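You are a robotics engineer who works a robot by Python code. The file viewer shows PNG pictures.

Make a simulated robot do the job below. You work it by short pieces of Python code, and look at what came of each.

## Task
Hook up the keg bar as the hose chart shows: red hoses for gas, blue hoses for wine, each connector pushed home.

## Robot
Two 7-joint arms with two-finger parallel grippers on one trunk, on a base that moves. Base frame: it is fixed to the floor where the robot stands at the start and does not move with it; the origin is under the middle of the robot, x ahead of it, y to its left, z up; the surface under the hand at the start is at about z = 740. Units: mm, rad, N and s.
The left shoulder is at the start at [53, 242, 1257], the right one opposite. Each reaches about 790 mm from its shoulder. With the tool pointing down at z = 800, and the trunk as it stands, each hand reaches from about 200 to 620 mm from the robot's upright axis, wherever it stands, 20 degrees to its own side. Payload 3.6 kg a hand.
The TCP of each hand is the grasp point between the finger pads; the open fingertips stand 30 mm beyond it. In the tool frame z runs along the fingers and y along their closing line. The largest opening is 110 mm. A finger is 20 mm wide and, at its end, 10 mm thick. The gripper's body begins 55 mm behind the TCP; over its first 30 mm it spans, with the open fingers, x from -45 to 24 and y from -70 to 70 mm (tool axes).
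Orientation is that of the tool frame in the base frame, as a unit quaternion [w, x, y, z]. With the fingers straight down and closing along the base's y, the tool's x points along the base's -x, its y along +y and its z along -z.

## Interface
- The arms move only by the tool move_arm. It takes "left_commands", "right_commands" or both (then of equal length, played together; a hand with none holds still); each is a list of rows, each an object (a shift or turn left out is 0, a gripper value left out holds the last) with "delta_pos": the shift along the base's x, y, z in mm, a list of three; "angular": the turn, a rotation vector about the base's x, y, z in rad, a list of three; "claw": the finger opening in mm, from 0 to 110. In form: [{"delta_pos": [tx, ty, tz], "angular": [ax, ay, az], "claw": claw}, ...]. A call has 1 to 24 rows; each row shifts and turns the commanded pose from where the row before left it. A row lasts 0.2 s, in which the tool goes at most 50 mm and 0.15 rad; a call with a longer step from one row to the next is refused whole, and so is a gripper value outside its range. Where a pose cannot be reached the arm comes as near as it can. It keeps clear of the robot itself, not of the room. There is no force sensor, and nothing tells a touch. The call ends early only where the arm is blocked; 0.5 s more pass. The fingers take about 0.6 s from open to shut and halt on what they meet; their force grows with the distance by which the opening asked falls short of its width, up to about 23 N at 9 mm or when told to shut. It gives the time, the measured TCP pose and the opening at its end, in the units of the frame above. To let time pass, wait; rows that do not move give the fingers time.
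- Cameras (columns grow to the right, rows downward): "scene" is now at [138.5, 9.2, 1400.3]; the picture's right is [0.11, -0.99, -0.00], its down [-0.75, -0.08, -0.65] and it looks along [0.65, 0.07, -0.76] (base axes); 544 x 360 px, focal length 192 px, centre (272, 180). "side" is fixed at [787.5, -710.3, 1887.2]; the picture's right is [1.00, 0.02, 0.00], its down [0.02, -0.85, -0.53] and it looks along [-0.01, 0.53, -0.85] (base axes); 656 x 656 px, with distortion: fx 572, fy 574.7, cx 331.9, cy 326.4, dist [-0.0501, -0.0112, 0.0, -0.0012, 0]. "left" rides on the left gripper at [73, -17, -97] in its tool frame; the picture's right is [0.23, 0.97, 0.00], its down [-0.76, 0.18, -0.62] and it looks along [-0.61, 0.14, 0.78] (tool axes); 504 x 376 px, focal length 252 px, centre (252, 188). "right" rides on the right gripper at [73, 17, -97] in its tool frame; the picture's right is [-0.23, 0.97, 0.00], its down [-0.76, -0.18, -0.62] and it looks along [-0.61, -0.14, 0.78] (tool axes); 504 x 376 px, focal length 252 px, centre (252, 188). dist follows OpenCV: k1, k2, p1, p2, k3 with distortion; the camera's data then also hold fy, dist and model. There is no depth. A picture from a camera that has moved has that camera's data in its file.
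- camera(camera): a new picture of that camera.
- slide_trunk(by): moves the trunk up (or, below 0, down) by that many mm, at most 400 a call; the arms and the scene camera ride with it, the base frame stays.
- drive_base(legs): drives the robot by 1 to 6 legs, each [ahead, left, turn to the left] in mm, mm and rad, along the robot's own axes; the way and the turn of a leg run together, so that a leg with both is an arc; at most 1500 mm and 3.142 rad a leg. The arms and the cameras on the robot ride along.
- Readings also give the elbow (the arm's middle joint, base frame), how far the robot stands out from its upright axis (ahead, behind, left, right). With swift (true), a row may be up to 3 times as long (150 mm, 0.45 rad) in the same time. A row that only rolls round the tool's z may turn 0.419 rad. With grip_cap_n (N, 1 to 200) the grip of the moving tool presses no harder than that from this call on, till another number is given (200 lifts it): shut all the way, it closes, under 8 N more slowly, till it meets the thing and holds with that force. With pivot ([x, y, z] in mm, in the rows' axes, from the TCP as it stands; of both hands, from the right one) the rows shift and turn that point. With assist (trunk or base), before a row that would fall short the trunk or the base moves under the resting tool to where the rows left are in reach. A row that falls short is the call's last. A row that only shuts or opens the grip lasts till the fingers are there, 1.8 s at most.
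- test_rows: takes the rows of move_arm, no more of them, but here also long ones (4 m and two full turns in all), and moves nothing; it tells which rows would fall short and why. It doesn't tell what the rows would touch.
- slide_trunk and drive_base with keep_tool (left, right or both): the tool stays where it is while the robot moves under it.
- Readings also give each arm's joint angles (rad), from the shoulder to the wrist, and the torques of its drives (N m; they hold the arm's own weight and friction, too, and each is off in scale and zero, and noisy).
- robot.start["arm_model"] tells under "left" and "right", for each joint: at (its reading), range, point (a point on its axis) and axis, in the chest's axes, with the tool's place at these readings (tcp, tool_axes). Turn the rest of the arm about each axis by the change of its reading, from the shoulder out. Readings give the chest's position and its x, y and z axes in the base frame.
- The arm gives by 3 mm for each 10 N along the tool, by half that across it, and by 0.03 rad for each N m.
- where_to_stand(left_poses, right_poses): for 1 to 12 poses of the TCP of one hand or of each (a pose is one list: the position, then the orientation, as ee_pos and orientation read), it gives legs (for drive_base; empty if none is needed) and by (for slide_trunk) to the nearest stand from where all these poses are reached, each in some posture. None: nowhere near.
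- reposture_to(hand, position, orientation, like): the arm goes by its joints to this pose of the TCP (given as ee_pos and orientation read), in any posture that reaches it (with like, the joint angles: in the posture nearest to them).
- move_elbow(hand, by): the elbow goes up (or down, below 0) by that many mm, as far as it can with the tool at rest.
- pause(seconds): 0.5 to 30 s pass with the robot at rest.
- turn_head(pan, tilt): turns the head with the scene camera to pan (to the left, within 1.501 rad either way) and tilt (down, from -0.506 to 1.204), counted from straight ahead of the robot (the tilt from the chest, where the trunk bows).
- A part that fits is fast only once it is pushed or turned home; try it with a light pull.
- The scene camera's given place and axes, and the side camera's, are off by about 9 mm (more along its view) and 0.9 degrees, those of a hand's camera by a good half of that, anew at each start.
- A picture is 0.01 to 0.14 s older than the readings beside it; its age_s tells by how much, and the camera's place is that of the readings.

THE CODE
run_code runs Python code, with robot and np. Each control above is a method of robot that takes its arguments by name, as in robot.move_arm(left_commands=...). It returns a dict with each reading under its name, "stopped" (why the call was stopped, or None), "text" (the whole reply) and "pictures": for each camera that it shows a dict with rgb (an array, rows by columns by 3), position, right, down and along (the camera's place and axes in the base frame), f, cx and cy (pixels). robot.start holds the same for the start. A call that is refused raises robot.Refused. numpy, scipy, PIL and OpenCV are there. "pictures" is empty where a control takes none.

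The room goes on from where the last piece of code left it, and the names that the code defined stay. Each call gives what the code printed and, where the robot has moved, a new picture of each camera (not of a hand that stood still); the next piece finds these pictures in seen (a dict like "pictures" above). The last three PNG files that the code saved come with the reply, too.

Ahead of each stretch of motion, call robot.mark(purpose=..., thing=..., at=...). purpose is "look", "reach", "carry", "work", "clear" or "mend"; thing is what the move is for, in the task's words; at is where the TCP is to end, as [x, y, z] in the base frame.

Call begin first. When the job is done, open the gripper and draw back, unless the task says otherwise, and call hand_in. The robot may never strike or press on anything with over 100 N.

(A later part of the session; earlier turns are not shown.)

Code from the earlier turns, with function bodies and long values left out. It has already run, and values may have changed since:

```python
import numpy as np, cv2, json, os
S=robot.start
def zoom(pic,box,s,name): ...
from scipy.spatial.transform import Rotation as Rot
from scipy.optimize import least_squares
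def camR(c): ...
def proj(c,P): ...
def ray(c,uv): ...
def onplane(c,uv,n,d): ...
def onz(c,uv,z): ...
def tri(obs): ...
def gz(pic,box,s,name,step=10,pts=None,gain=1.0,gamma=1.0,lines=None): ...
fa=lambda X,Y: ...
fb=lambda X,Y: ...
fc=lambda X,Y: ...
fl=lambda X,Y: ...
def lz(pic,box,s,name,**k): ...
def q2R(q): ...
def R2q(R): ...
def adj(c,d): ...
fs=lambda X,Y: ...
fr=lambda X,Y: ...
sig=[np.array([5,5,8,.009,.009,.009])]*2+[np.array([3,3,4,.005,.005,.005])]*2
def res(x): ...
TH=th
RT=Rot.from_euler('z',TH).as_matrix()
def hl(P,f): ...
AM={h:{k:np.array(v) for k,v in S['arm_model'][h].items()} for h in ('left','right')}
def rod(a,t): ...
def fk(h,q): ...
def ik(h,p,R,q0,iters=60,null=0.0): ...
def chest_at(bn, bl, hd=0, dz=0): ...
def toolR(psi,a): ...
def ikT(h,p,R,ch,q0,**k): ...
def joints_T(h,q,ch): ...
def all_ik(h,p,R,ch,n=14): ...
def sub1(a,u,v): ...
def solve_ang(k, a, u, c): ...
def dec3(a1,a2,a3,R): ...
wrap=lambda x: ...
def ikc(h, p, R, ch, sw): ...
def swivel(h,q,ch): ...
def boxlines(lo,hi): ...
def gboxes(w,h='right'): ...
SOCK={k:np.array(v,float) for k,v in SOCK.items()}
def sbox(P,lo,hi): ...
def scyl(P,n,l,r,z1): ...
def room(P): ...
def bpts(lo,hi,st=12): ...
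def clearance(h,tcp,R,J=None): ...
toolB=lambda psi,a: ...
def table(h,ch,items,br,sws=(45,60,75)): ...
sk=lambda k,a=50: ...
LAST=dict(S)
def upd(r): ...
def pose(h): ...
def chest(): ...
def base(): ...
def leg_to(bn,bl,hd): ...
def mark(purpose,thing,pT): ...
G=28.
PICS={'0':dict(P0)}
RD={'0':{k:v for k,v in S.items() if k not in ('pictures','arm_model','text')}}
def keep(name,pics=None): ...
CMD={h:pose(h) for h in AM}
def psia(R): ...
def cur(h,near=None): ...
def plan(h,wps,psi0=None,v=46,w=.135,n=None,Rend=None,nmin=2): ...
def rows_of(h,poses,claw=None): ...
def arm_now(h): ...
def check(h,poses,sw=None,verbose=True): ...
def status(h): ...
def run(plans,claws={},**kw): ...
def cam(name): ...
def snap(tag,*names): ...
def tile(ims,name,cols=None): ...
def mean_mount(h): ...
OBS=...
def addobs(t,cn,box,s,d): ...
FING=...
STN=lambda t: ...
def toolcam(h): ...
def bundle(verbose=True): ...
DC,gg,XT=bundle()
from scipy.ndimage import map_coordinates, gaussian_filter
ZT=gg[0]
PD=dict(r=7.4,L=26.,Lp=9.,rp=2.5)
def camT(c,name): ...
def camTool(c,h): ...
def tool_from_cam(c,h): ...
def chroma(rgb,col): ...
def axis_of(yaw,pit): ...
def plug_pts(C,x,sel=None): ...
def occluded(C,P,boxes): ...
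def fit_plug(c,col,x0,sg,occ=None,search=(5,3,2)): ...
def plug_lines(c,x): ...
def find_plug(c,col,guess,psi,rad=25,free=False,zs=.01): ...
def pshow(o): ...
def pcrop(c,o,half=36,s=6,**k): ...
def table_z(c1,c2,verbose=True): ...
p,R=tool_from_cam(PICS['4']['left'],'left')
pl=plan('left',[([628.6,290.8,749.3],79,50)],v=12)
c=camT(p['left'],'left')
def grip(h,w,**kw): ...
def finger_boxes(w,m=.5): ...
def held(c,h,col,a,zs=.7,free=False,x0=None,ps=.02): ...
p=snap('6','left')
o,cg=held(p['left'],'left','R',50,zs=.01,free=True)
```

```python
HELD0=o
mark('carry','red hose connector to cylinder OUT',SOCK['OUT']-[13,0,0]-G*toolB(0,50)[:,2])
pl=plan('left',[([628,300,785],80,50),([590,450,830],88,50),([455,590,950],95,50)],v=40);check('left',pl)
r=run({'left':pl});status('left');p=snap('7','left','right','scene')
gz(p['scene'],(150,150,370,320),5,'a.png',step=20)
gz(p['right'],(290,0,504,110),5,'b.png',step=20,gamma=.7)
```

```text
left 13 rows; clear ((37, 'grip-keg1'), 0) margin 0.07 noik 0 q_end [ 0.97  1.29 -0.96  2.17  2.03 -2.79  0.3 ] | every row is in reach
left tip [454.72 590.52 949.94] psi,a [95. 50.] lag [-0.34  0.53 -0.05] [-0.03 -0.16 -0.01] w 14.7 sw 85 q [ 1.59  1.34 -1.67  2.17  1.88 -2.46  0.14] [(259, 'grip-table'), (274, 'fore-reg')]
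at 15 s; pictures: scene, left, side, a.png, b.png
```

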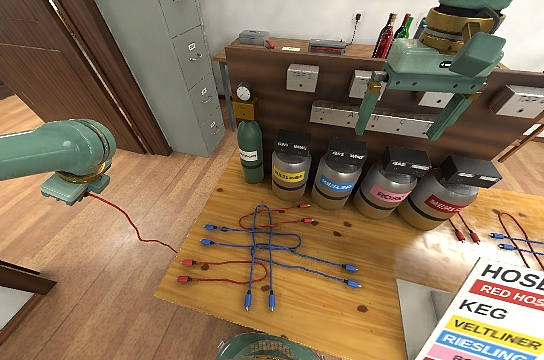

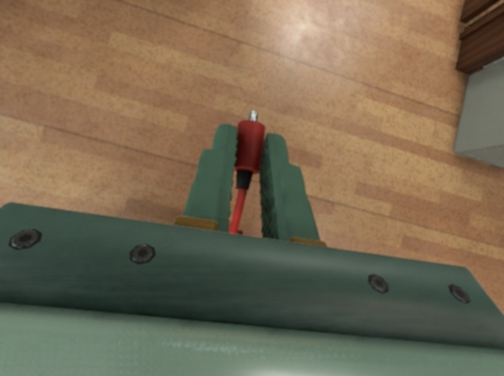

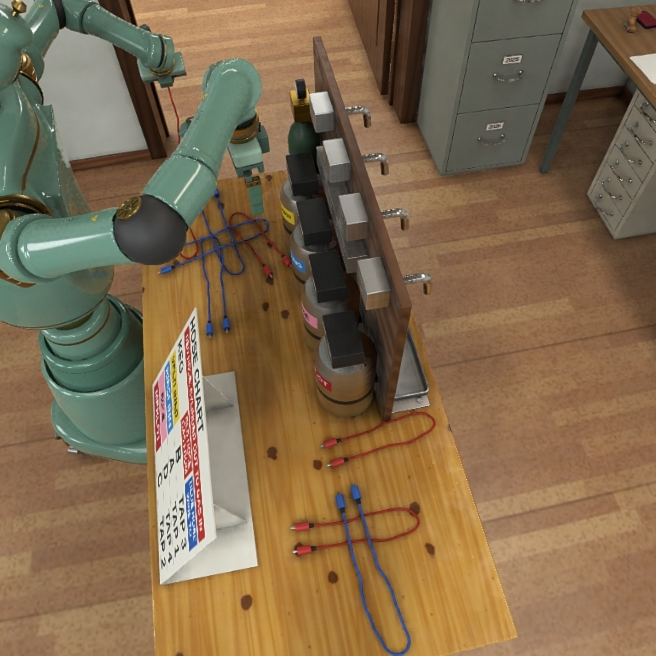

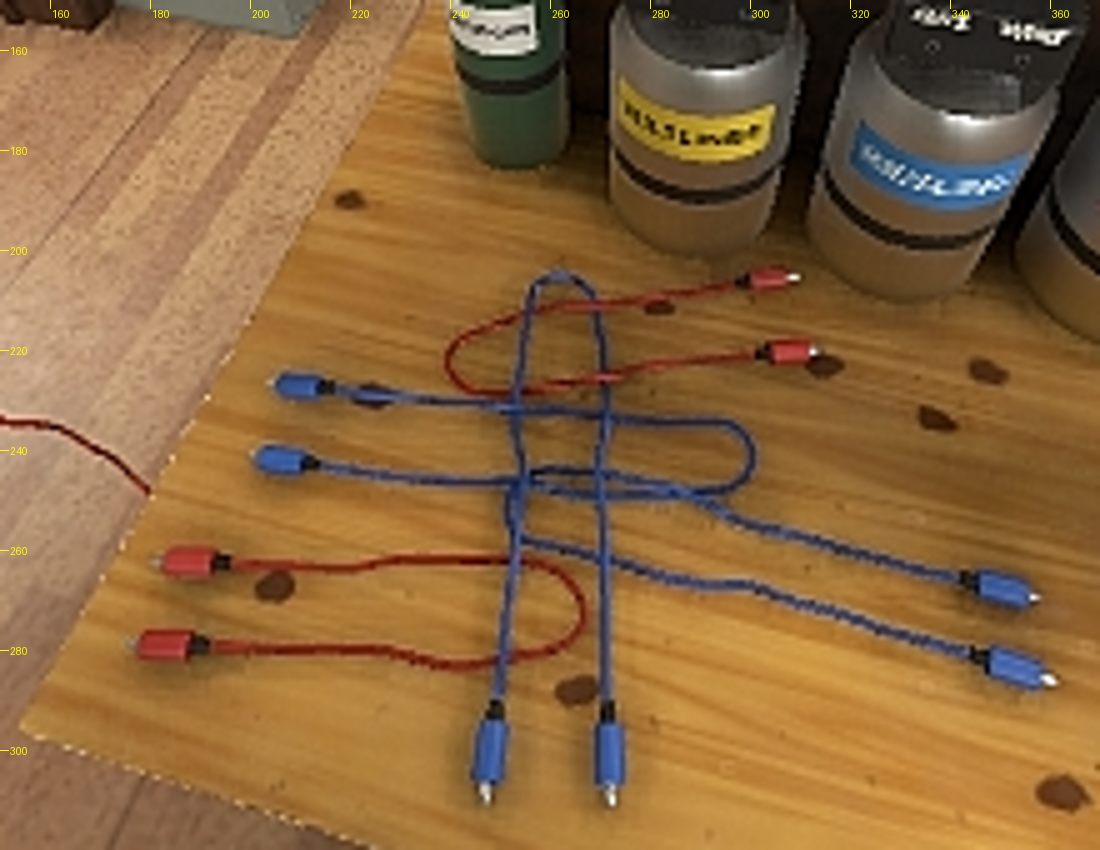

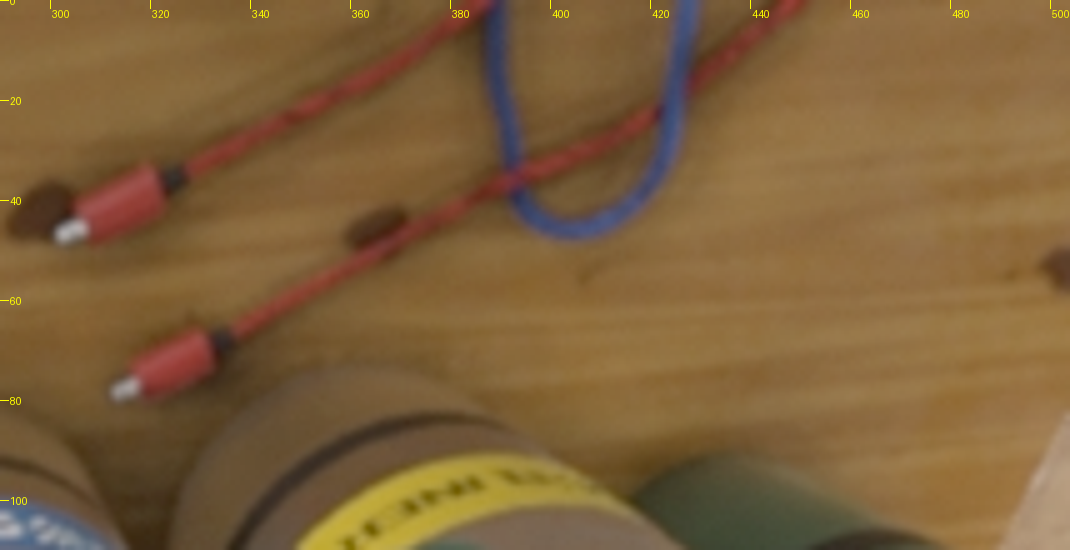

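```python
mark('mend','red hose, hanging end back over the table',np.array([625,385,1275])-G*toolB(40,50)[:,2])
pl=plan('left',[([490,590,1180],85,50),([560,520,1270],65,50),([625,385,1275],40,50)],v=30);check('left',pl)
r=run({'left':pl});status('left');p=snap('8','left','right','scene','side')
tile([gz(p['scene'],(130,0,330,260),3.5,None,step=20),gz(p['side'],(170,0,350,260),3.5,None,step=20)],'a.png')
```

```text
left 19 rows; clear ((218, 'grip-reg'), 18) margin 0.05 noik 0 q_end [-0.79  2.45  1.59  1.75  2.35 -2.45 -0.72] | every row is in reach
left tip [ 626.63  384.8  1276.29] psi,a [39.9 49.9] lag [ 1.52 -0.15  1.25] [-0.05 -0.21 -0.12] w 14.7 sw 81 q [ 2.42  0.7  -1.64  1.76  2.32 -2.34 -0.78] [(218, 'grip-reg'), (302, 'wrist-reg')]
at 20 s; pictures: scene, left, side, a.png
```

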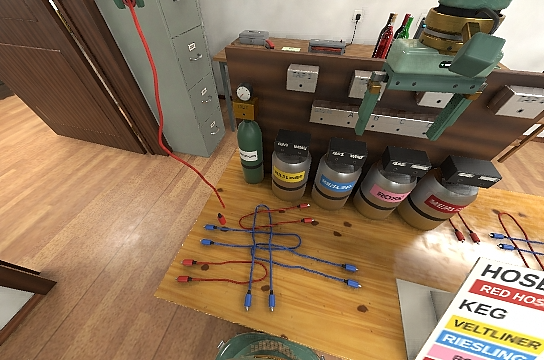

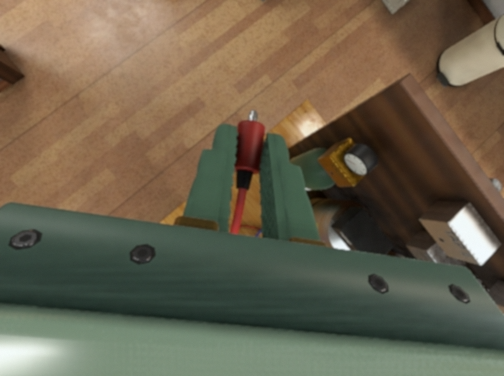

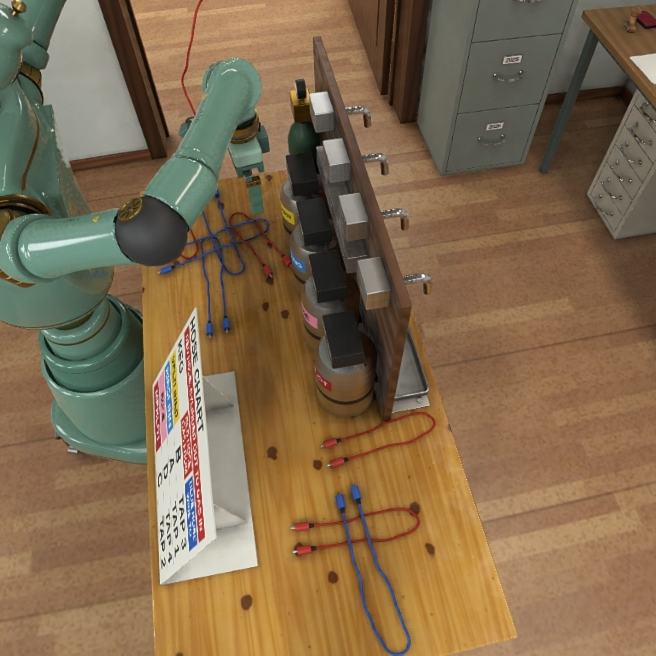

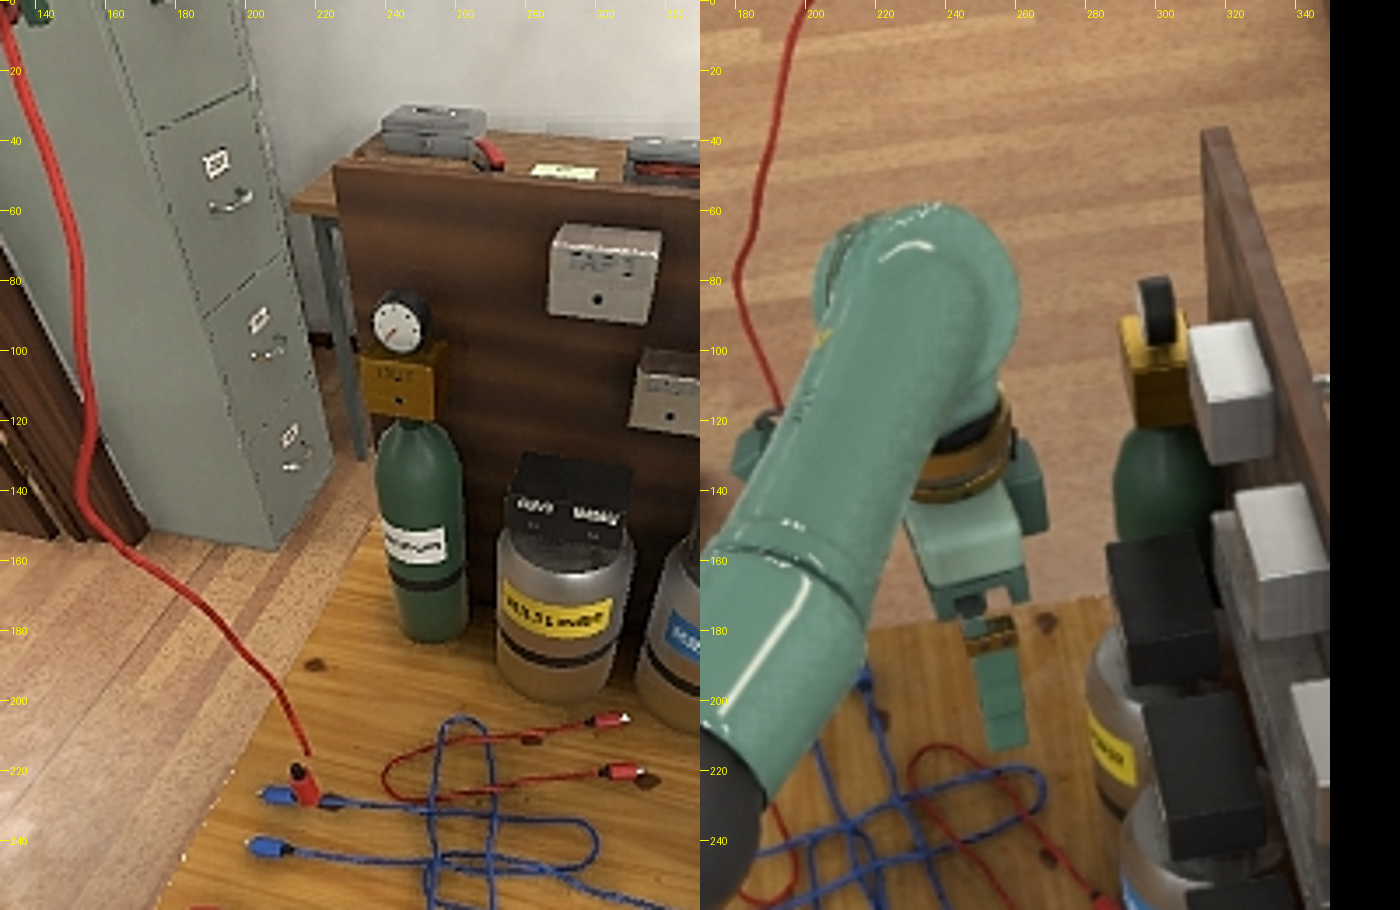

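```python
p=snap('8','left','right','scene','side');print(LAST['time'])
tile([gz(p['scene'],(150,140,290,270),5,None,step=20),gz(p['side'],(160,100,300,230),5,None,step=20)],'a.png')
gz(p['right'],(380,0,504,110),5,'b.png',step=20,gamma=.7)
```

```text
19.4
at 22 s; pictures: a.png, b.png
```

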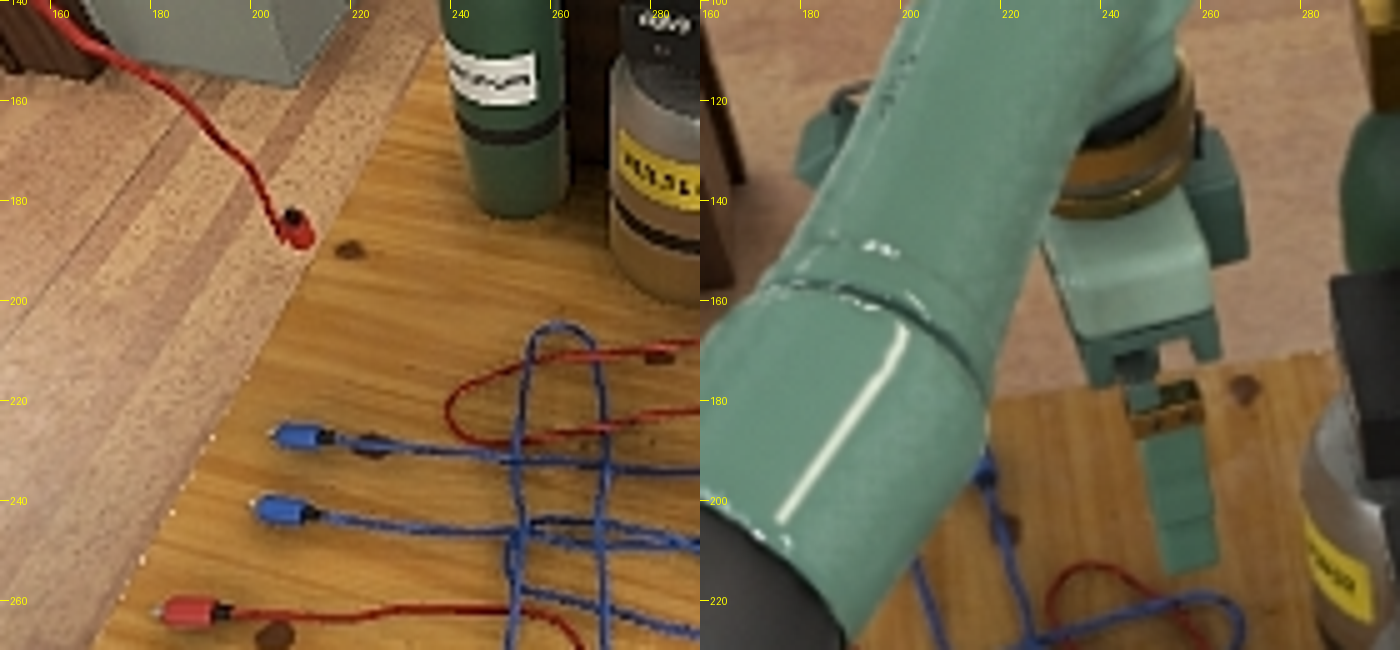

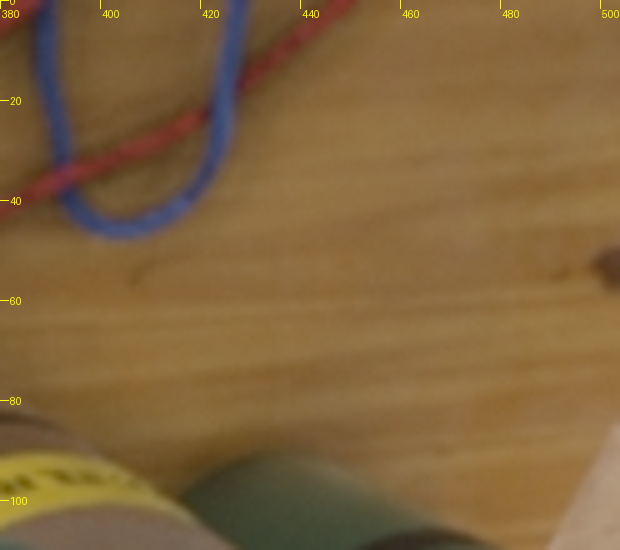

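```python
def plan_tcp(h,p,R,n):
    p0,R0=CMD[h];s=np.linspace(0,1,n+1)[1:];s=s*s*(3-2*s)*.6+.4*s;rv=Rot.from_matrix(R@R0.T).as_rotvec()
    return [(p0+(np.array(p)-p0)*x,Rot.from_rotvec(rv*x).as_matrix()@R0) for x in s]
mark('carry','red hose connector to Riesling GAS',SOCK['G2']-[13,0,0]-G*toolB(0,50)[:,2])
s=SOCK['G2']
pl=plan('left',[([660,375,1225],25,50),([665,200,1090],10,50),([s[0]-43,s[1],s[2]],0,50)],v=28);check('left',pl)
pr=plan_tcp('right',[500,-420,1230],CMD['right'][1],13);check('right',pr)
r=run({'left':pl,'right':pr});status('left');status('right');p=snap('9','left','scene','side')
gz(p['left'],(130,20,400,200),5,'a.png',step=20,gamma=.6)
gz(p['scene'],(170,120,390,300),5,'b.png',step=20)
```

```text
left 20 rows; clear ((58, 'grip-keg2'), 19) margin 0.04 noik 0 q_end [ 1.73 -0.11 -1.77  1.53  1.37 -1.64 -1.  ] | every row is in reach
right 13 rows; clear ((128, 'grip-tap2'), 0) margin -0.10 noik 0 q_end [ 0.62  2.18 -0.24  1.74 -1.74  2.18  2.38] | right hand would fall short: row 6, 7, 8, 9, 10, 11, 12, 13 (row 6: joint 7 at its end (1 is at the shoulder); short by 25.0 mm and 0.017 rad; another posture of the arm reaches the last pose; with assist the robot looks for a place from which the rows are in reach)
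left tip [ 662.78  317.83 1163.64] psi,a [16.7 50. ] lag [-12.8  303.34 204.99] [-0.02  0.02 16.74] w 14.7 sw 91 q [ 2.    0.72 -1.43  1.96  1.89 -2.05 -1.11] [(123, 'grip-reg'), (209, 'wrist-reg')]
right tip [ 579.7  -192.45 1149.  ] psi,a [-172.5   90.1] lag [ 79.64 227.55 -53.  ] [-0.01 -0.23 -0.23] w 110.1 sw 71 q [ 2.84  0.96 -2.37  1.95 -1.59  1.91 -3.01] [(173, 'grip-tap3'), (211, 'wrist-tap3')]
at 24 s; pictures: scene, right, left, side, a.png, b.png
```

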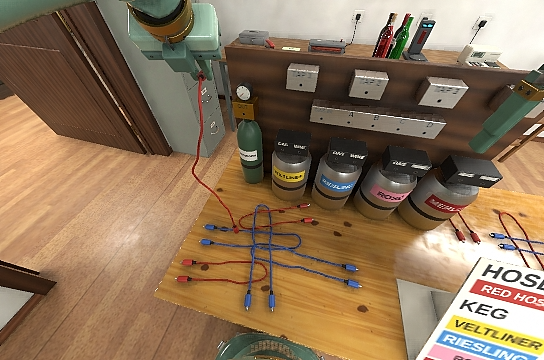

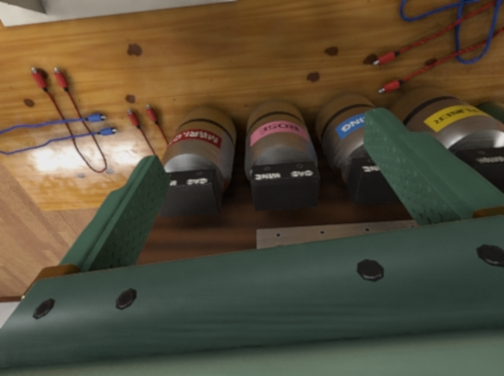

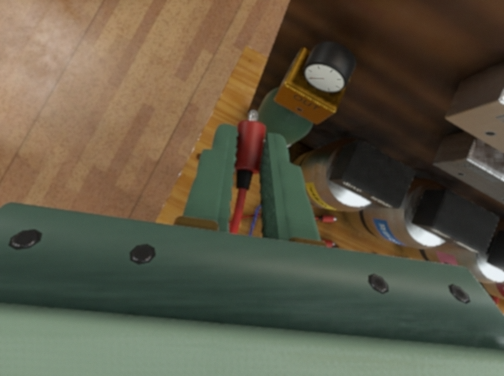

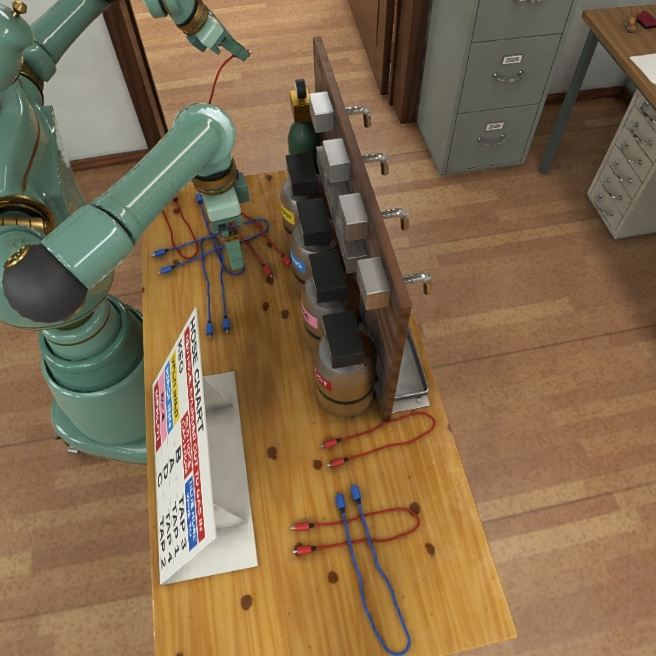

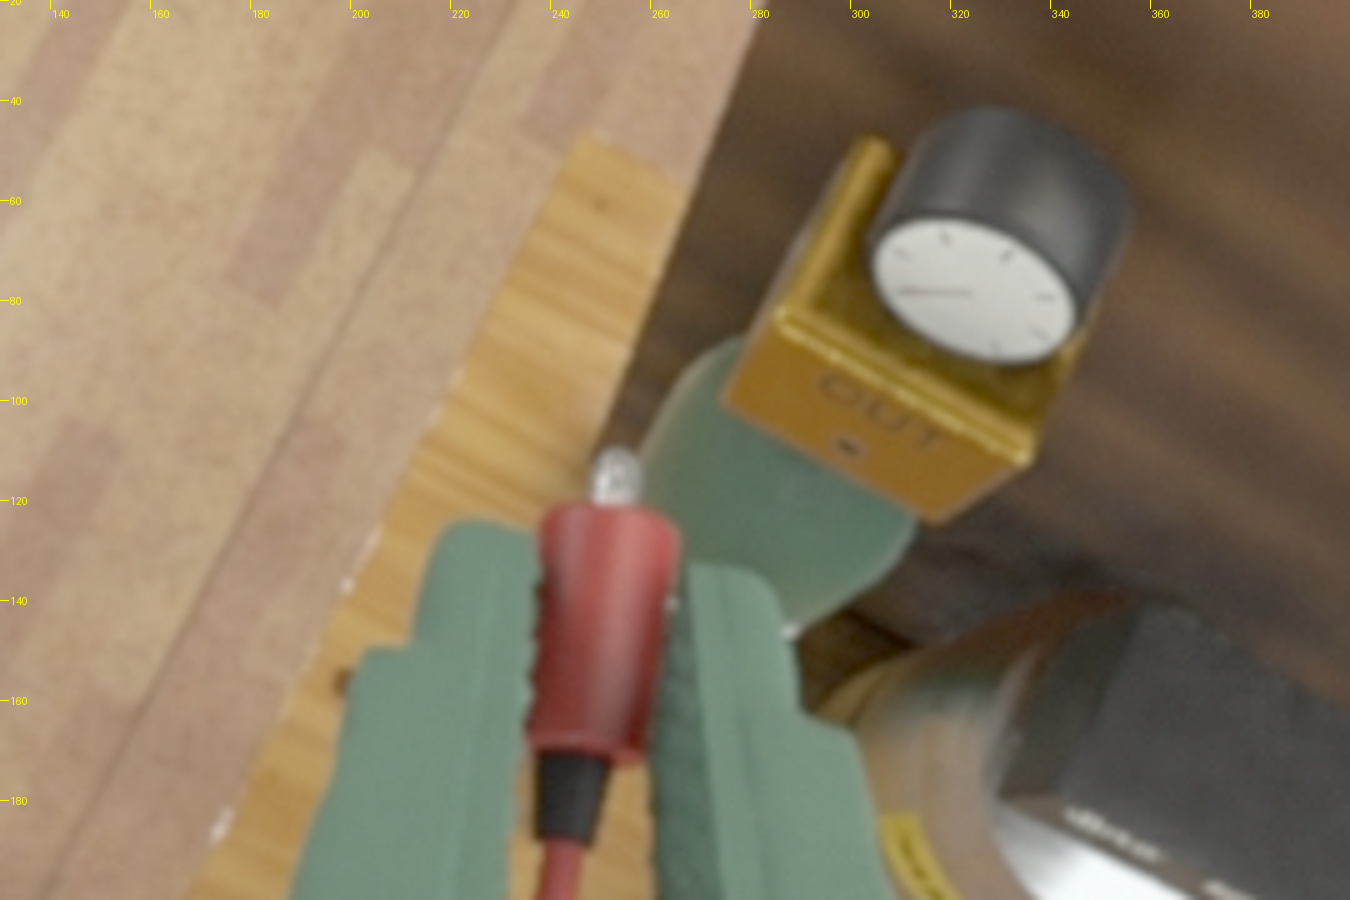

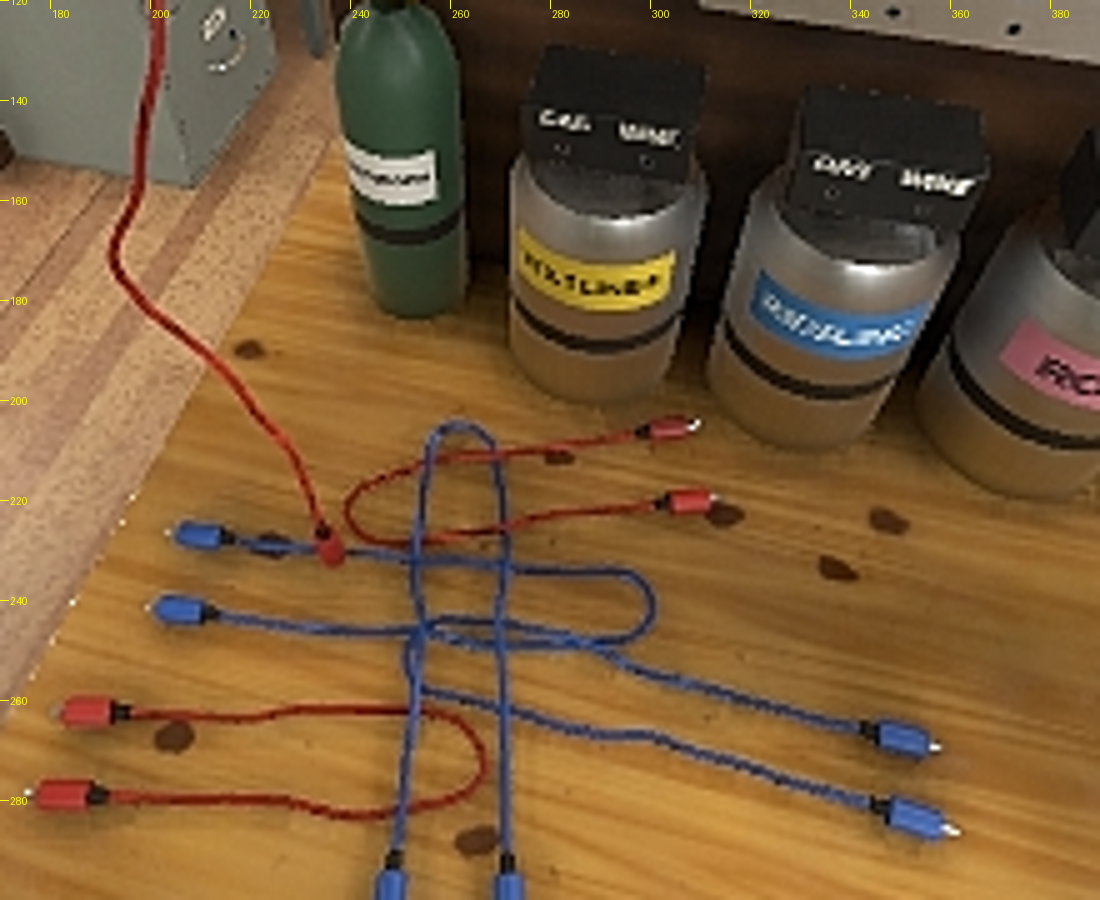

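```python
print(r['text'][:500]);print([k for k in r.keys() if k not in S])
for h in AM: CMD[h]=pose(h)
def run(plans,claws={},**kw):
    N=max(len(v) for v in plans.values());rows={}
    for h,ps in plans.items():
        ps=list(ps)+[ps[-1]]*(N-len(ps));plans[h]=ps;c=claws.get(h)
        if c is not None and np.ndim(c): c=list(c)+[c[-1]]*(N-len(c))
        rows[h]=rows_of(h,ps,c)
    for i in range(0,N,24):
        r=upd(robot.move_arm(**{h+'_commands':v[i:i+24] for h,v in rows.items()},**kw))
        for h in plans: CMD[h]=plans[h][min(i+24,N)-1]
        if r.get('stopped') or 'short' in r['text'] or max(np.linalg.norm(pose(h)[0]-CMD[h][0]) for h in plans)>12:
            print(r['text'][:400])
            for h in plans: CMD[h]=pose(h)
            raise RuntimeError('move ended early')
    return r
def go(h,pl,claw=None,minclear=5):
    cl,ok=check(h,pl)
    if not ok or cl<minclear: raise RuntimeError('not run')
    r=run({h:pl},{h:claw});status(h);return r
s=SOCK['G2']
pl=plan('left',[([690,395,1190],15,50),([682,320,1125],10,50),([s[0]-43,s[1],s[2]],0,50)],v=28)
r=go('left',pl);p=snap('10','left','scene','side','right')
gz(p['left'],(130,0,400,180),5,'a.png',step=20,gamma=.6)
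gz(p['scene'],(170,120,390,300),5,'b.png',step=20)
```

```text
time: 24.0
left_ee_pos: [565.7, 441.0, 1185.1]
left_orientation: [-0.085, 0.91, 0.234, 0.331]
left_gripper_width: 14.7
left_joint angles: [2.004, 0.716, -1.428, 1.957, 1.892, -2.047, -1.114]
left_joint torques: [15.22, -1.41, 5.52, -1.79, -0.57, -0.05, 0.03]
left_elbow: [273.3, 590.6, 1259.3]
right_ee_pos: [607.1, -66.7, 1177.0]
right_orientation: [0.001, -0.17, 0.985, 0.0]
right_gripper_width: 110.1
right_joint angles: [2.84, 0.956, -2.367, 1.946, -1.593, 1.906, -3.011]
right_joint torques: [8.
['right hand out of reach, approached as far as the arm can', "left joints allow a turn about the tool's z of", "right joints allow a turn about the tool's z of"]
left 21 rows; clear ((58, 'grip-keg2'), 20) margin 0.01 noik 0 q_end [ 1.61 -0.09 -1.65  1.53  1.31 -1.77 -1.04] | every row is in reach
left tip [676.81   8.76 959.14] psi,a [-0.2 49.7] lag [ 0.34 -0.36  0.39] [-0.32 -0.3  -0.23] w 14.7 sw 96 q [ 1.56 -0.08 -1.6   1.54  1.28 -1.81 -1.05] [(58, 'grip-keg2'), (102, 'cam-tap2')]
at 30 s; pictures: scene, left, side, a.png, b.png
```

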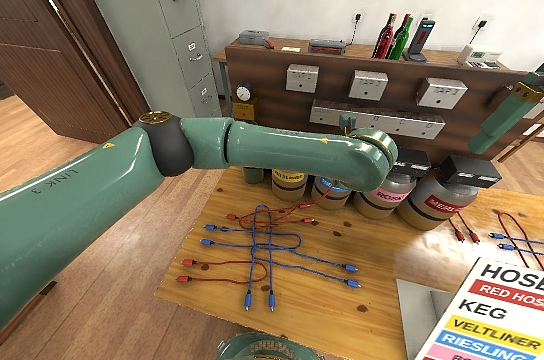

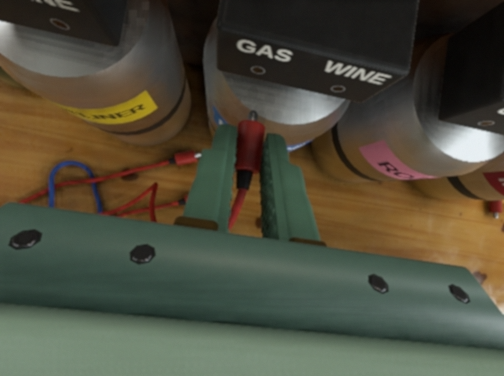

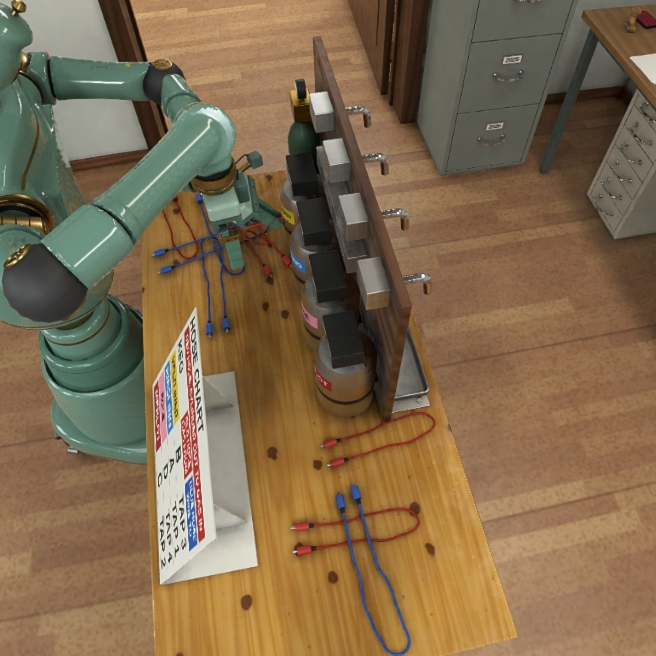

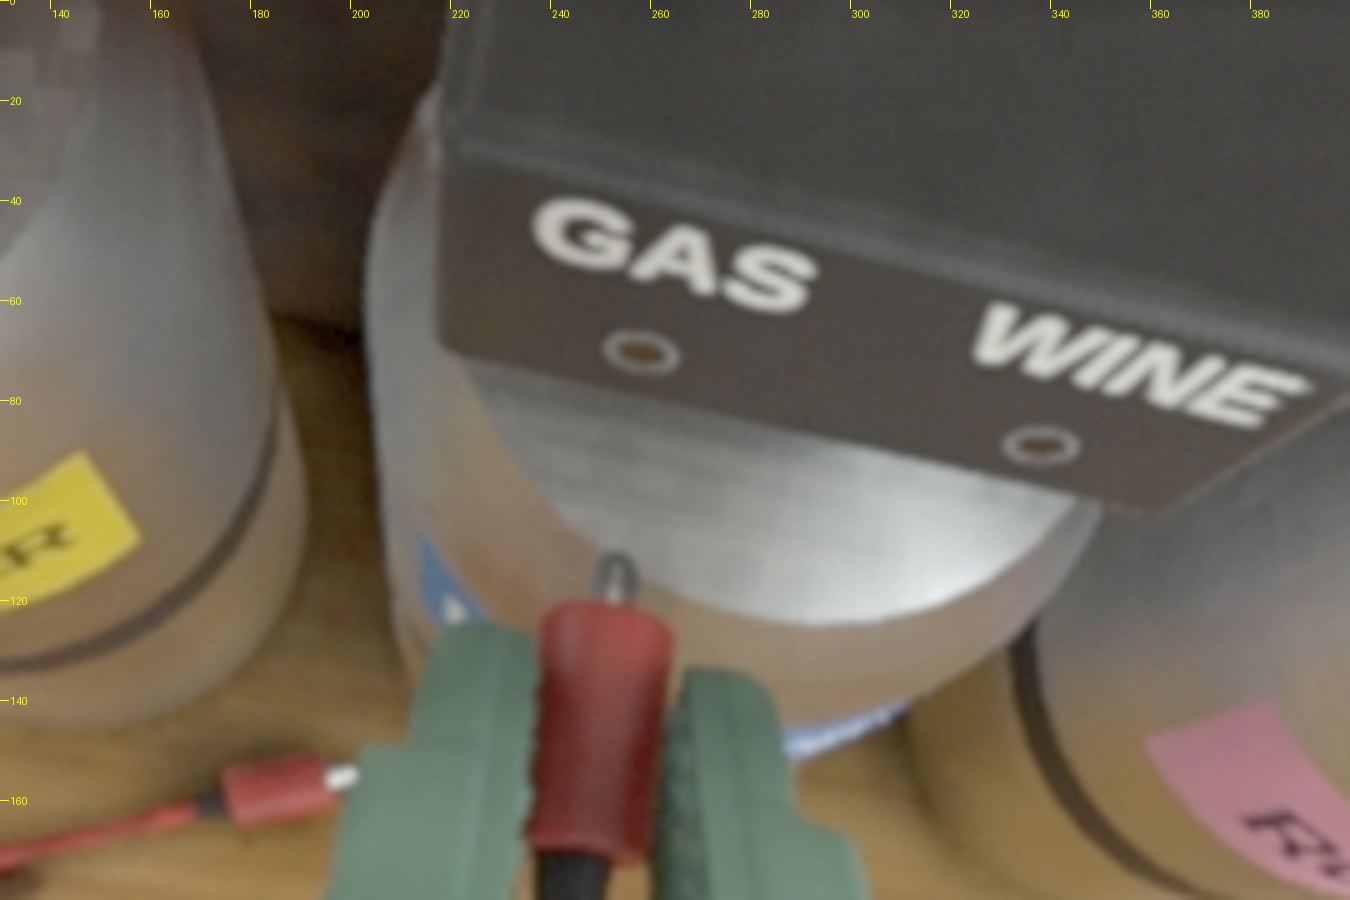

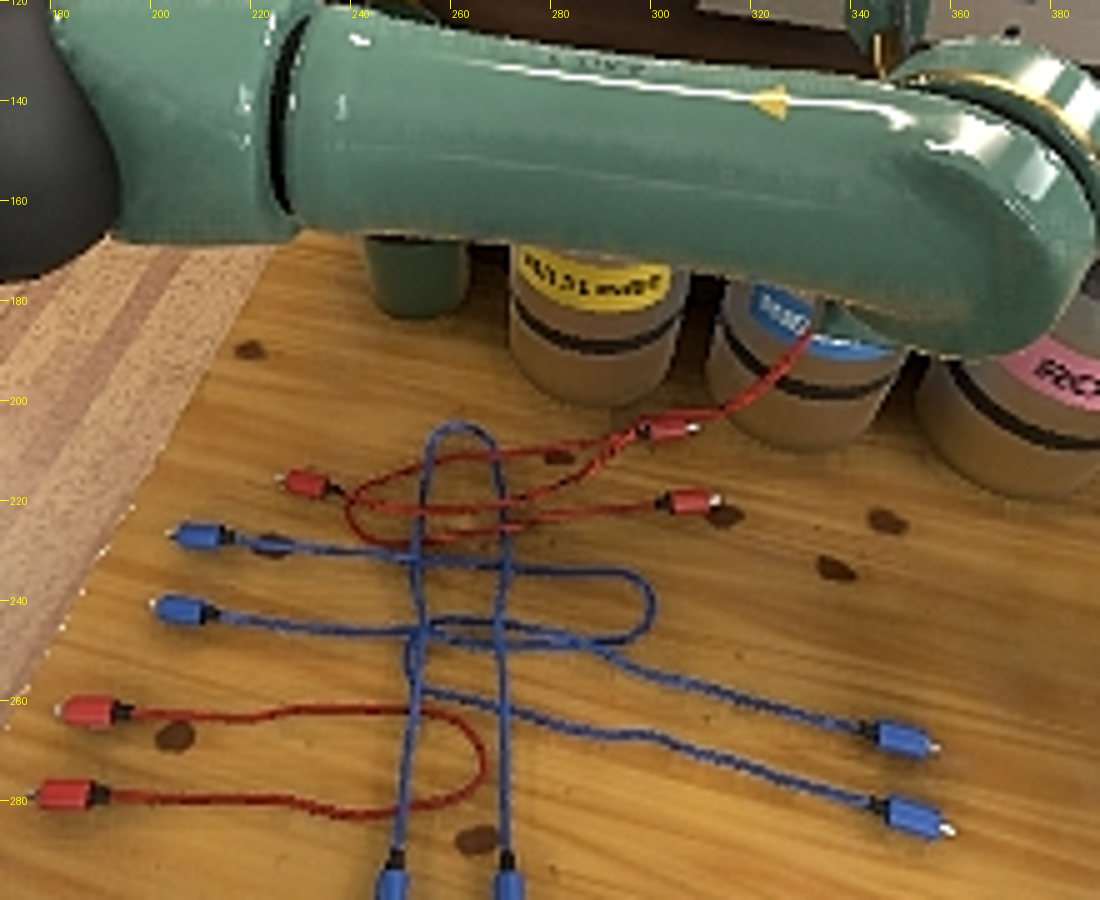

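```python
from scipy.special import erf
def fit_hole(c,P,search=8,ri=2.75,ro=4.4,ret=False,dark=False):
    g=c['rgb'].astype(float).mean(2);uv0=proj(c,P)[0];J=np.c_[proj(c,P+[0,1,0])[0]-uv0,proj(c,P+[0,0,1])[0]-uv0];Ji=np.linalg.inv(J)
    R=int(np.ceil(np.abs(J).sum(1).max()*(ro+1.5)+2))+1;ss=4
    def basis(uv,u,v):
        U,V=np.meshgrid((np.arange(len(u)*ss)+.5)/ss+u[0]-uv[0],(np.arange(len(v)*ss)+.5)/ss+v[0]-uv[1]);r=np.hypot(Ji[0,0]*U+Ji[0,1]*V,Ji[1,0]*U+Ji[1,1]*V)
        f=lambda m:gaussian_filter(m,.75*ss,mode='nearest').reshape(len(v),ss,len(u),ss).mean((1,3))
        st=lambda x:np.clip(.5-x/.2,0,1)
        return f(st(r-ri)),f(st(r-ro)-st(r-ri)),f(st(r-ro-1.3))
    def cost(uv,cen,msk=None):
        u=np.arange(int(cen[0])-R,int(cen[0])+R+1);v=np.arange(int(cen[1])-R,int(cen[1])+R+1)
        a,b,m=basis(uv,u,v);I=g[np.ix_(v.clip(0,g.shape[0]-1),u.clip(0,g.shape[1]-1))];m=(m>.15) if msk is None else msk
        A=np.c_[a[m],b[m],np.ones(m.sum())];co=np.linalg.lstsq(A,I[m],rcond=None)[0];return A@co-I[m],co,m,I[m].var()
    cen=np.floor(uv0)+.5;u=np.arange(int(cen[0])-R,int(cen[0])+R+1);v=np.arange(int(cen[1])-R,int(cen[1])+R+1);a,b,m=basis(cen,u,v);m=m>.15
    A=np.c_[a[m],b[m],np.ones(m.sum())];Ap=np.linalg.pinv(A);best=(-9,cen)
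    for du in range(-search,search+1):
        for dv in range(-search,search+1):
            I=g[np.ix_((v+dv).clip(0,g.shape[0]-1),(u+du).clip(0,g.shape[1]-1))][m];co=Ap@I;q=1-np.var(A@co-I)/(I.var()+4)
            if co[0]<co[1] and co[0]<.3*abs(co[1])+3 and I.var()>6 and q>best[0]: best=(q,cen+[du,dv])
    cen=best[1];m=cost(cen,cen)[2]
    s=least_squares(lambda d:cost(cen+d,cen,m)[0],[0.,0.],jac='3-point',diff_step=None,x_scale=1,max_nfev=15,bounds=(-2,2)) if False else None
    d=np.zeros(2)
    for it in range(6):
        r0=cost(cen+d,cen,m)[0];Jn=np.c_[(cost(cen+d+[.2,0],cen,m)[0]-cost(cen+d-[.2,0],cen,m)[0])/.4,(cost(cen+d+[0,.2],cen,m)[0]-cost(cen+d-[0,.2],cen,m)[0])/.4]
        d-=np.clip(np.linalg.lstsq(Jn,r0,rcond=None)[0],-.7,.7)
    r0,co,_,var=cost(cen+d,cen,m);return cen+d,1-r0.var()/var
c=camT(PICS['10']['left'],'left');HO={}
for k in ('W1','G2','W2','G3'):
    HO[k],q=fit_hole(c,SOCK[k]);print(k,HO[k],'%.2f'%q,HO[k]-proj(c,SOCK[k])[0],onplane(c,HO[k],[1,0,0],SOCK[k][0])-SOCK[k])
    OBS.append((k,'10','left',tuple(HO[k])))
for ri,ro in ((2.5,4.),(2.5,4.4),(2.75,4.4),(3,4.4),(3,4.6),(3.2,4.5),(3.2,4.2),(3.4,4.4)): print(ri,ro,fit_hole(c,SOCK['G2'],ri=ri,ro=ro,search=3))
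c=camT(PICS['9']['left'],'left');uv,q=fit_hole(c,SOCK['OUT']);print(uv,q,uv-proj(c,SOCK['OUT'])[0]);OBS.append(('OUT','9','left',tuple(uv)))
c=camT(PICS['9']['right'],'right')
for k in ('C','D','B','G3','W3','G4'):
    uv,q=fit_hole(c,SOCK[k],search=3);print(k,uv,'%.2f'%q,uv-proj(c,SOCK[k])[0])
    if q>.7: OBS.append((k,'9','right',tuple(uv)))
```

```text
W1 [60.44 24.55] 0.94 [-2.83 -4.17] [ 0.   -0.62  3.49]
G2 [258.4   70.55] 0.96 [ 0.51 -3.31] [0.   0.36 3.79]
W2 [338.29  89.19] 0.96 [ 2.66 -2.67] [0.   0.27 3.8 ]
G3 [486.29 123.68] 0.93 [ 4.66 -2.05] [0.   1.4  3.97]
2.5 4.0 (array([258.45,  70.54]), np.float64(0.8366801676014943))
2.5 4.4 (array([258.42,  70.55]), np.float64(0.9401926926763983))
2.75 4.4 (array([258.4 ,  70.55]), np.float64(0.9627582872941087))
3 4.4 (array([258.38,  70.55]), np.float64(0.958103424593619))
3 4.6 (array([258.38,  70.55]), np.float64(0.9358778737659178))
3.2 4.5 (array([258.37,  70.55]), np.float64(0.9232442502073281))
3.2 4.2 (array([258.38,  70.55]), np.float64(0.9497063357459075))
3.4 4.4 (array([258.37,  70.55]), np.float64(0.895714161085134))
[299.5  109.57] 0.8815028552387845 [ 1.59 -1.18]
Traceback (most recent call last):
  File "code29", line 34, in <module>
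    c=camT(PICS['9']['right'],'right')
           ~~~~~~~~~^^^^^^^^^
KeyError: 'right'
at 30 s; pictures: none, as the robot has not moved
```

```python
c=camT(PICS['10']['right'],'right')
for k in ('C','D','B','G3','W3','G4'):
    uv,q=fit_hole(c,SOCK[k],search=3);print(k,uv,'%.2f'%q,uv-proj(c,SOCK[k])[0])
    if q>.7: OBS.append((k,'10','right',tuple(uv)))
def add_plug(k,t,h,psi):
    c=camT(PICS[t][h],h);o=find_plug(c,k[0],XT[k],psi,rad=10)
    if o is None: return
    uv=proj(c,o['x'][:3])[0];print(k,t,h,pshow(o),uv-proj(c,XT[k])[0])
    OBS[:]=[x for x in OBS if x[:3]!=(k,t,h)];OBS.append((k,t,h,tuple(uv)))
for k,t,h,psi in [('R2b','3','left',79),('R2b','4','left',79),('R2b','5','left',79),('R2a','5','left',74),('B1a','3','left',98),('B1a','4','left',98),('B1b','3','left',96),('R3a','10','left',-68),('R3a','1','right',-68),('R3b','1','right',-73),('R2a','1','right',74),('R2b','1','right',79)]: add_plug(k,t,h,psi)
def blob(c,P,rad):
    uv=proj(c,P)[0];g=c['rgb'][...,1].astype(float)
    for _ in range(3):
        V,U=np.mgrid[:g.shape[0],:g.shape[1]]+.5;m=np.hypot(U-uv[0],V-uv[1])<rad;bg=np.percentile(g[m],65);lo=np.percentile(g[m],3);w=np.clip((bg-g)/(bg-lo)*2-.5,0,1)*m;uv=np.array([(w*U).sum(),(w*V).sum()])/w.sum()
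    return uv
for k,t,h,rad in [('knot6','3','left',19),('knot6','4','left',24),('knot6','1','left',7),('knot4','1','right',11),('knot5','1','right',11),('knot4','10','right',10),('knot5','10','right',10),('knot1','10','right',8)]:
    c=camT(PICS[t][h],h);uv=blob(c,XT[k],rad);print(k,t,h,uv,uv-proj(c,XT[k])[0]);OBS[:]=[x for x in OBS if x[:3]!=(k,t,h)];OBS.append((k,t,h,tuple(uv)))
FING+=[('left',1,7.35,(267.4,132.3))]
def bundle(freef=False,tz=0.01,pitch=False):
    cn=['scene','side','left','right'];views=sorted({(t,c) for _,t,c,_ in OBS});nm=sorted({o[0] for o in OBS})
    X=np.array([RT@XT[k] if k in XT else RT@SOCK[k] for k in nm])
    byv={v:([nm.index(k) for k,t,c,_ in OBS if (t,c)==v],np.array([uv for k,t,c,uv in OBS if (t,c)==v])) for v in views}
    I=lambda ks:[nm.index(k) for k in ks if k in nm]
    kegs=I([a+b for b in '1234' for a in 'GW']);man=I(['IN','A','B','C','D']);taps=I(['T1','T2','T3','T4'])
    ktop=I([k for k in nm if k[0]=='k' and k[1] in '1234']);ttop=I(['tap1 tfl','tap1 tfr','tap3 tfl','tap3 tfr','tap4 tfl','tap4 tfr']);mtop=I(['man tfl','man tfr'])
    plugs=I([k for k in nm if k[0] in 'RB' and len(k)==3]);kn=I([k for k in nm if k.startswith('knot')]);nv=len(views)
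    sv=np.array([[.01]*3+[1e-5]*3 if v[1]=='side' else [.6]*3+[.0017]*3 for v in views])
    def unpack(x): return x[:24].reshape(4,6),x[24:36],x[36:36+6*nv].reshape(nv,6),x[36+6*nv:].reshape(-1,3)
    def sf(c,e):
        c['f']=c['f']*(1+e)
        if 'fy' in c: c['fy']=c['fy']*(1+e)
        return c
    def f(x):
        D,g,V,X=unpack(x);zt,th,hw,ox,oy,oh,dw,dz=g[:8];fe=g[8:]
        r=[(D/np.array(sig)).ravel(),[(zt-740)/5,(hw-9.5)/1,ox/2,oy/2,oh/.003,dw/.7,dz/tz],fe/(.015 if freef else 1e-5),(V/sv).ravel()]
        for j,v in enumerate(views):
            i=cn.index(v[1]);c=sf(adj(PICS[v[0]][v[1]],D[i]+V[j]),fe[i]);ii,uv=byv[v];P=X[ii]
            if STN(v[0]) and v[1]!='side': P=(P-[120,88,0])@rod(np.array([0,0,1.]),oh).T+[120+ox,88+oy,0]
            r.append(((proj(c,P)-uv)/.3).ravel())
        tc={h:sf(adj(toolcam(h),D[cn.index(h)]),fe[cn.index(h)]) for h in AM}
        for h,sx,y,uv in FING: r.append((proj(tc[h],[sx*hw,y+np.sign(y)*dw,30+dz])[0]-uv)/.5)
        r+=[(X[plugs,2]-zt-7.5)/.3,(X[kn,2]-zt)/.3];n=X[:,0]*np.cos(th)+X[:,1]*np.sin(th);l=-X[:,0]*np.sin(th)+X[:,1]*np.cos(th)
        for grp in (kegs,man,taps,ktop,ttop,mtop): r.append((X[grp,2]-X[grp,2].mean())/.15)
        for grp in (kegs+ktop,man+mtop+taps+ttop): r.append((n[grp]-n[grp].mean())/.2)
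        if pitch: r.append((l[kegs]-l[kegs].mean()+np.array([-249,-201,-99,-51,51,99,201,249]))/.05)
        return np.concatenate(r)
    s=least_squares(f,np.r_[np.concatenate([DC[k] for k in cn]),742,TH,9.5,np.zeros(9),np.zeros(6*nv),X.ravel()],loss='soft_l1',x_scale='jac',max_nfev=20)
    D,g,V,X=unpack(s.x);C=np.linalg.inv(s.jac.T@s.jac);sd_=np.sqrt(np.diag(C));k=np.array([1,57.3,1,1,1,57.3,1,1,100,100,100,100])
    print(D*[1,1,1,57.3,57.3,57.3]);print('g',g*k,'\n ',sd_[24:36]*k,'cost',s.cost)
    X1=(X-[120,88,0])@rod(np.array([0,0,1.]),g[5]).T+[120+g[3],88+g[4],0];XX=dict(zip(nm,X1@RT))
    print('keg l',np.array([XX[nm[i]][1] for i in kegs]),'h',[round(XX[k][2]-g[0],1) for k in ('G2','OUT','A','T1')],'n',[round(XX[k][0],1) for k in ('G2','OUT','A','T1')])
    zc={v:adj(PICS[v[0]][v[1]],D[2]+V[j])['position'][2] for j,v in enumerate(views) if v[1]=='left'}
    print('camera over plug %.2f, over socket %.2f'%(zc[('5','left')]-g[0]-7.5,zc[('10','left')]-XX['G2'][2]))
    return dict(zip(cn,D)),g,XX
B0=bundle();B1=bundle(freef=True,tz=2);B2=bundle(tz=2,pitch=True)
```

```text
C [322.4  232.56] 0.98 [0.88 1.41]
D [278.37 235.16] 0.98 [0.87 1.45]
B [367.39 229.91] 0.95 [0.84 1.4 ]
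G3 [299.8  166.14] 0.86 [0.57 1.4 ]
W3 [267.25 168.53] 0.93 [0.94 1.18]
G4 [199.37 173.54] 0.94 [0.83 1.18]
R2b 3 left P [629.39 290.16 750.15] psi 79.2 pit -0.0 r 7.50 L 26.21 n [13, 13, 11, 2] rms 0.25 [0.07 0.62]
R2b 4 left P [629.59 290.87 750.15] psi 78.5 pit -0.0 r 7.51 L 25.97 n [13, 13, 11, 2] rms 0.24 [ 0.39 -0.26]
R2b 5 left P [629.26 290.61 750.15] psi 78.5 pit -0.0 r 7.54 L 26.20 n [13, 13, 11, 2] rms 0.31 [-0.12  0.15]
R2a 5 left P [682.87 270.87 750.15] psi 74.4 pit -0.0 r 7.46 L 25.84 n [13, 11, 11, 1] rms 0.69 [0.12 1.6 ]
B1a 3 left P [531.56 347.   750.15] psi 97.7 pit -0.0 r 7.98 L 25.30 n [13, 13, 11, 2] rms 0.27 [0.21 1.38]
B1a 4 left P [532.38 347.79 750.15] psi 97.1 pit -0.0 r 7.94 L 24.45 n [13, 13, 11, 2] rms 0.34 [1.77 0.62]
B1b 3 left P [485.18 336.23 750.15] psi 96.1 pit -0.0 r 7.91 L 25.55 n [13, 13, 11, 2] rms 0.23 [0.55 1.34]
R3a 10 left P [687.35  68.9  750.15] psi -67.4 pit 0.0 r 8.48 L 27.07 n [13, 13, 4, 11] rms 0.44 [-0.74 -0.37]
R3a 1 right P [686.36  68.02 750.15] psi -64.1 pit 0.0 r 8.50 L 27.35 n [13, 13, 4, 11] rms 0.29 [ 0.12 -0.41]
R3b 1 right P [635.19  46.82 750.15] psi -73.7 pit 0.0 r 8.66 L 26.63 n [13, 13, 4, 11] rms 0.59 [ 0.56 -0.2 ]
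R2a 1 right P [682.62 268.82 750.15] psi 73.1 pit -0.0 r 7.49 L 22.84 n [13, 13, 11, 2] rms 0.13 [-1.72  0.03]
blob far [614.46 225.64 750.15]
knot6 3 left [301.96  72.75] [-0.02  0.67]
knot6 4 left [316.84  22.3 ] [-0.14  0.75]
knot6 1 left [288.43 120.21] [-0.22  0.18]
knot4 1 right [239.29  62.28] [0.12 0.12]
knot5 1 right [254.72  32.99] [0.24 0.14]
knot4 10 right [313.57  77.1 ] [0.13 1.05]
knot5 10 right [332.04  51.3 ] [0.18 1.16]
knot1 10 right [130.6   99.15] [1.36 1.25]
[[ 4.2   2.85 14.5  -0.1  -0.05 -0.57]
 [ 1.2  -3.69 12.85  0.27 -0.09  0.46]
 [ 3.63  2.45  4.81 -0.09 -0.42  0.71]
 [-2.58  1.39  8.98  0.16 -0.15 -0.4 ]]
g [742.44  12.12   9.64   0.58  -0.2   -0.04   1.04  -0.     0.     0.    -0.     0.  ] 
  [1.05 0.12 0.13 1.01 1.07 0.08 0.21 0.01 0.   0.   0.   0.  ] cost 153.35245599874372
keg l [ 159.84  110.96    9.42  -38.31 -140.1  -187.89 -289.78 -337.04] h [np.float64(216.7), np.float64(288.1), np.float64(293.7), np.float64(373.4)] n [np.float64(719.8), np.float64(756.2), np.float64(779.3), np.float64(779.3)]
camera over plug 137.83, over socket 137.28
[[ 4.4   2.67 13.52 -0.1  -0.06 -0.57]
 [ 1.22 -3.83 12.7   0.27 -0.1   0.45]
 [ 3.65  2.72  4.4  -0.07 -0.43  0.7 ]
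 [-2.58  1.67  8.44  0.17 -0.15 -0.4 ]]
g [742.82  12.12   9.65   0.5   -0.12  -0.04   1.05  -0.41   0.16   0.03   0.07   0.13] 
  [1.42 0.12 0.13 1.06 1.1  0.09 0.21 0.87 0.46 0.69 0.35 0.36] cost 153.15671350852057
keg l [ 159.77  110.93    9.38  -38.34 -140.08 -187.86 -289.68 -336.92] h [np.float64(216.7), np.float64(288.0), np.float64(293.6), np.float64(373.3)] n [np.float64(719.6), np.float64(756.0), np.float64(779.1), np.float64(779.2)]
camera over plug 137.86, over socket 137.35
[[ 3.58  3.07 13.86 -0.08 -0.01 -0.57]
 [ 1.98 -3.55 10.65  0.26 -0.1   0.47]
 [ 3.63  2.68  4.68 -0.07 -0.42  0.7 ]
 [-2.51  1.56  8.64  0.14 -0.19 -0.4 ]]
g [742.15  12.13   9.64   0.3   -0.71  -0.04   1.03  -0.34   0.     0.     0.    -0.  ] 
  [1.2  0.12 0.13 0.99 1.02 0.09 0.21 0.82 0.   0.   0.   0.  ] cost 155.66117746213132
keg l [ 159.46  111.45    9.45  -38.54 -140.55 -188.54 -290.54 -338.54] h [np.float64(216.8), np.float64(288.7), np.float64(294.0), np.float64(373.9)] n [np.float64(720.0), np.float64(756.0), np.float64(779.6), np.float64(779.6)]
camera over plug 138.19, over socket 137.81
at 30 s; pictures: none, as the robot has not moved
```

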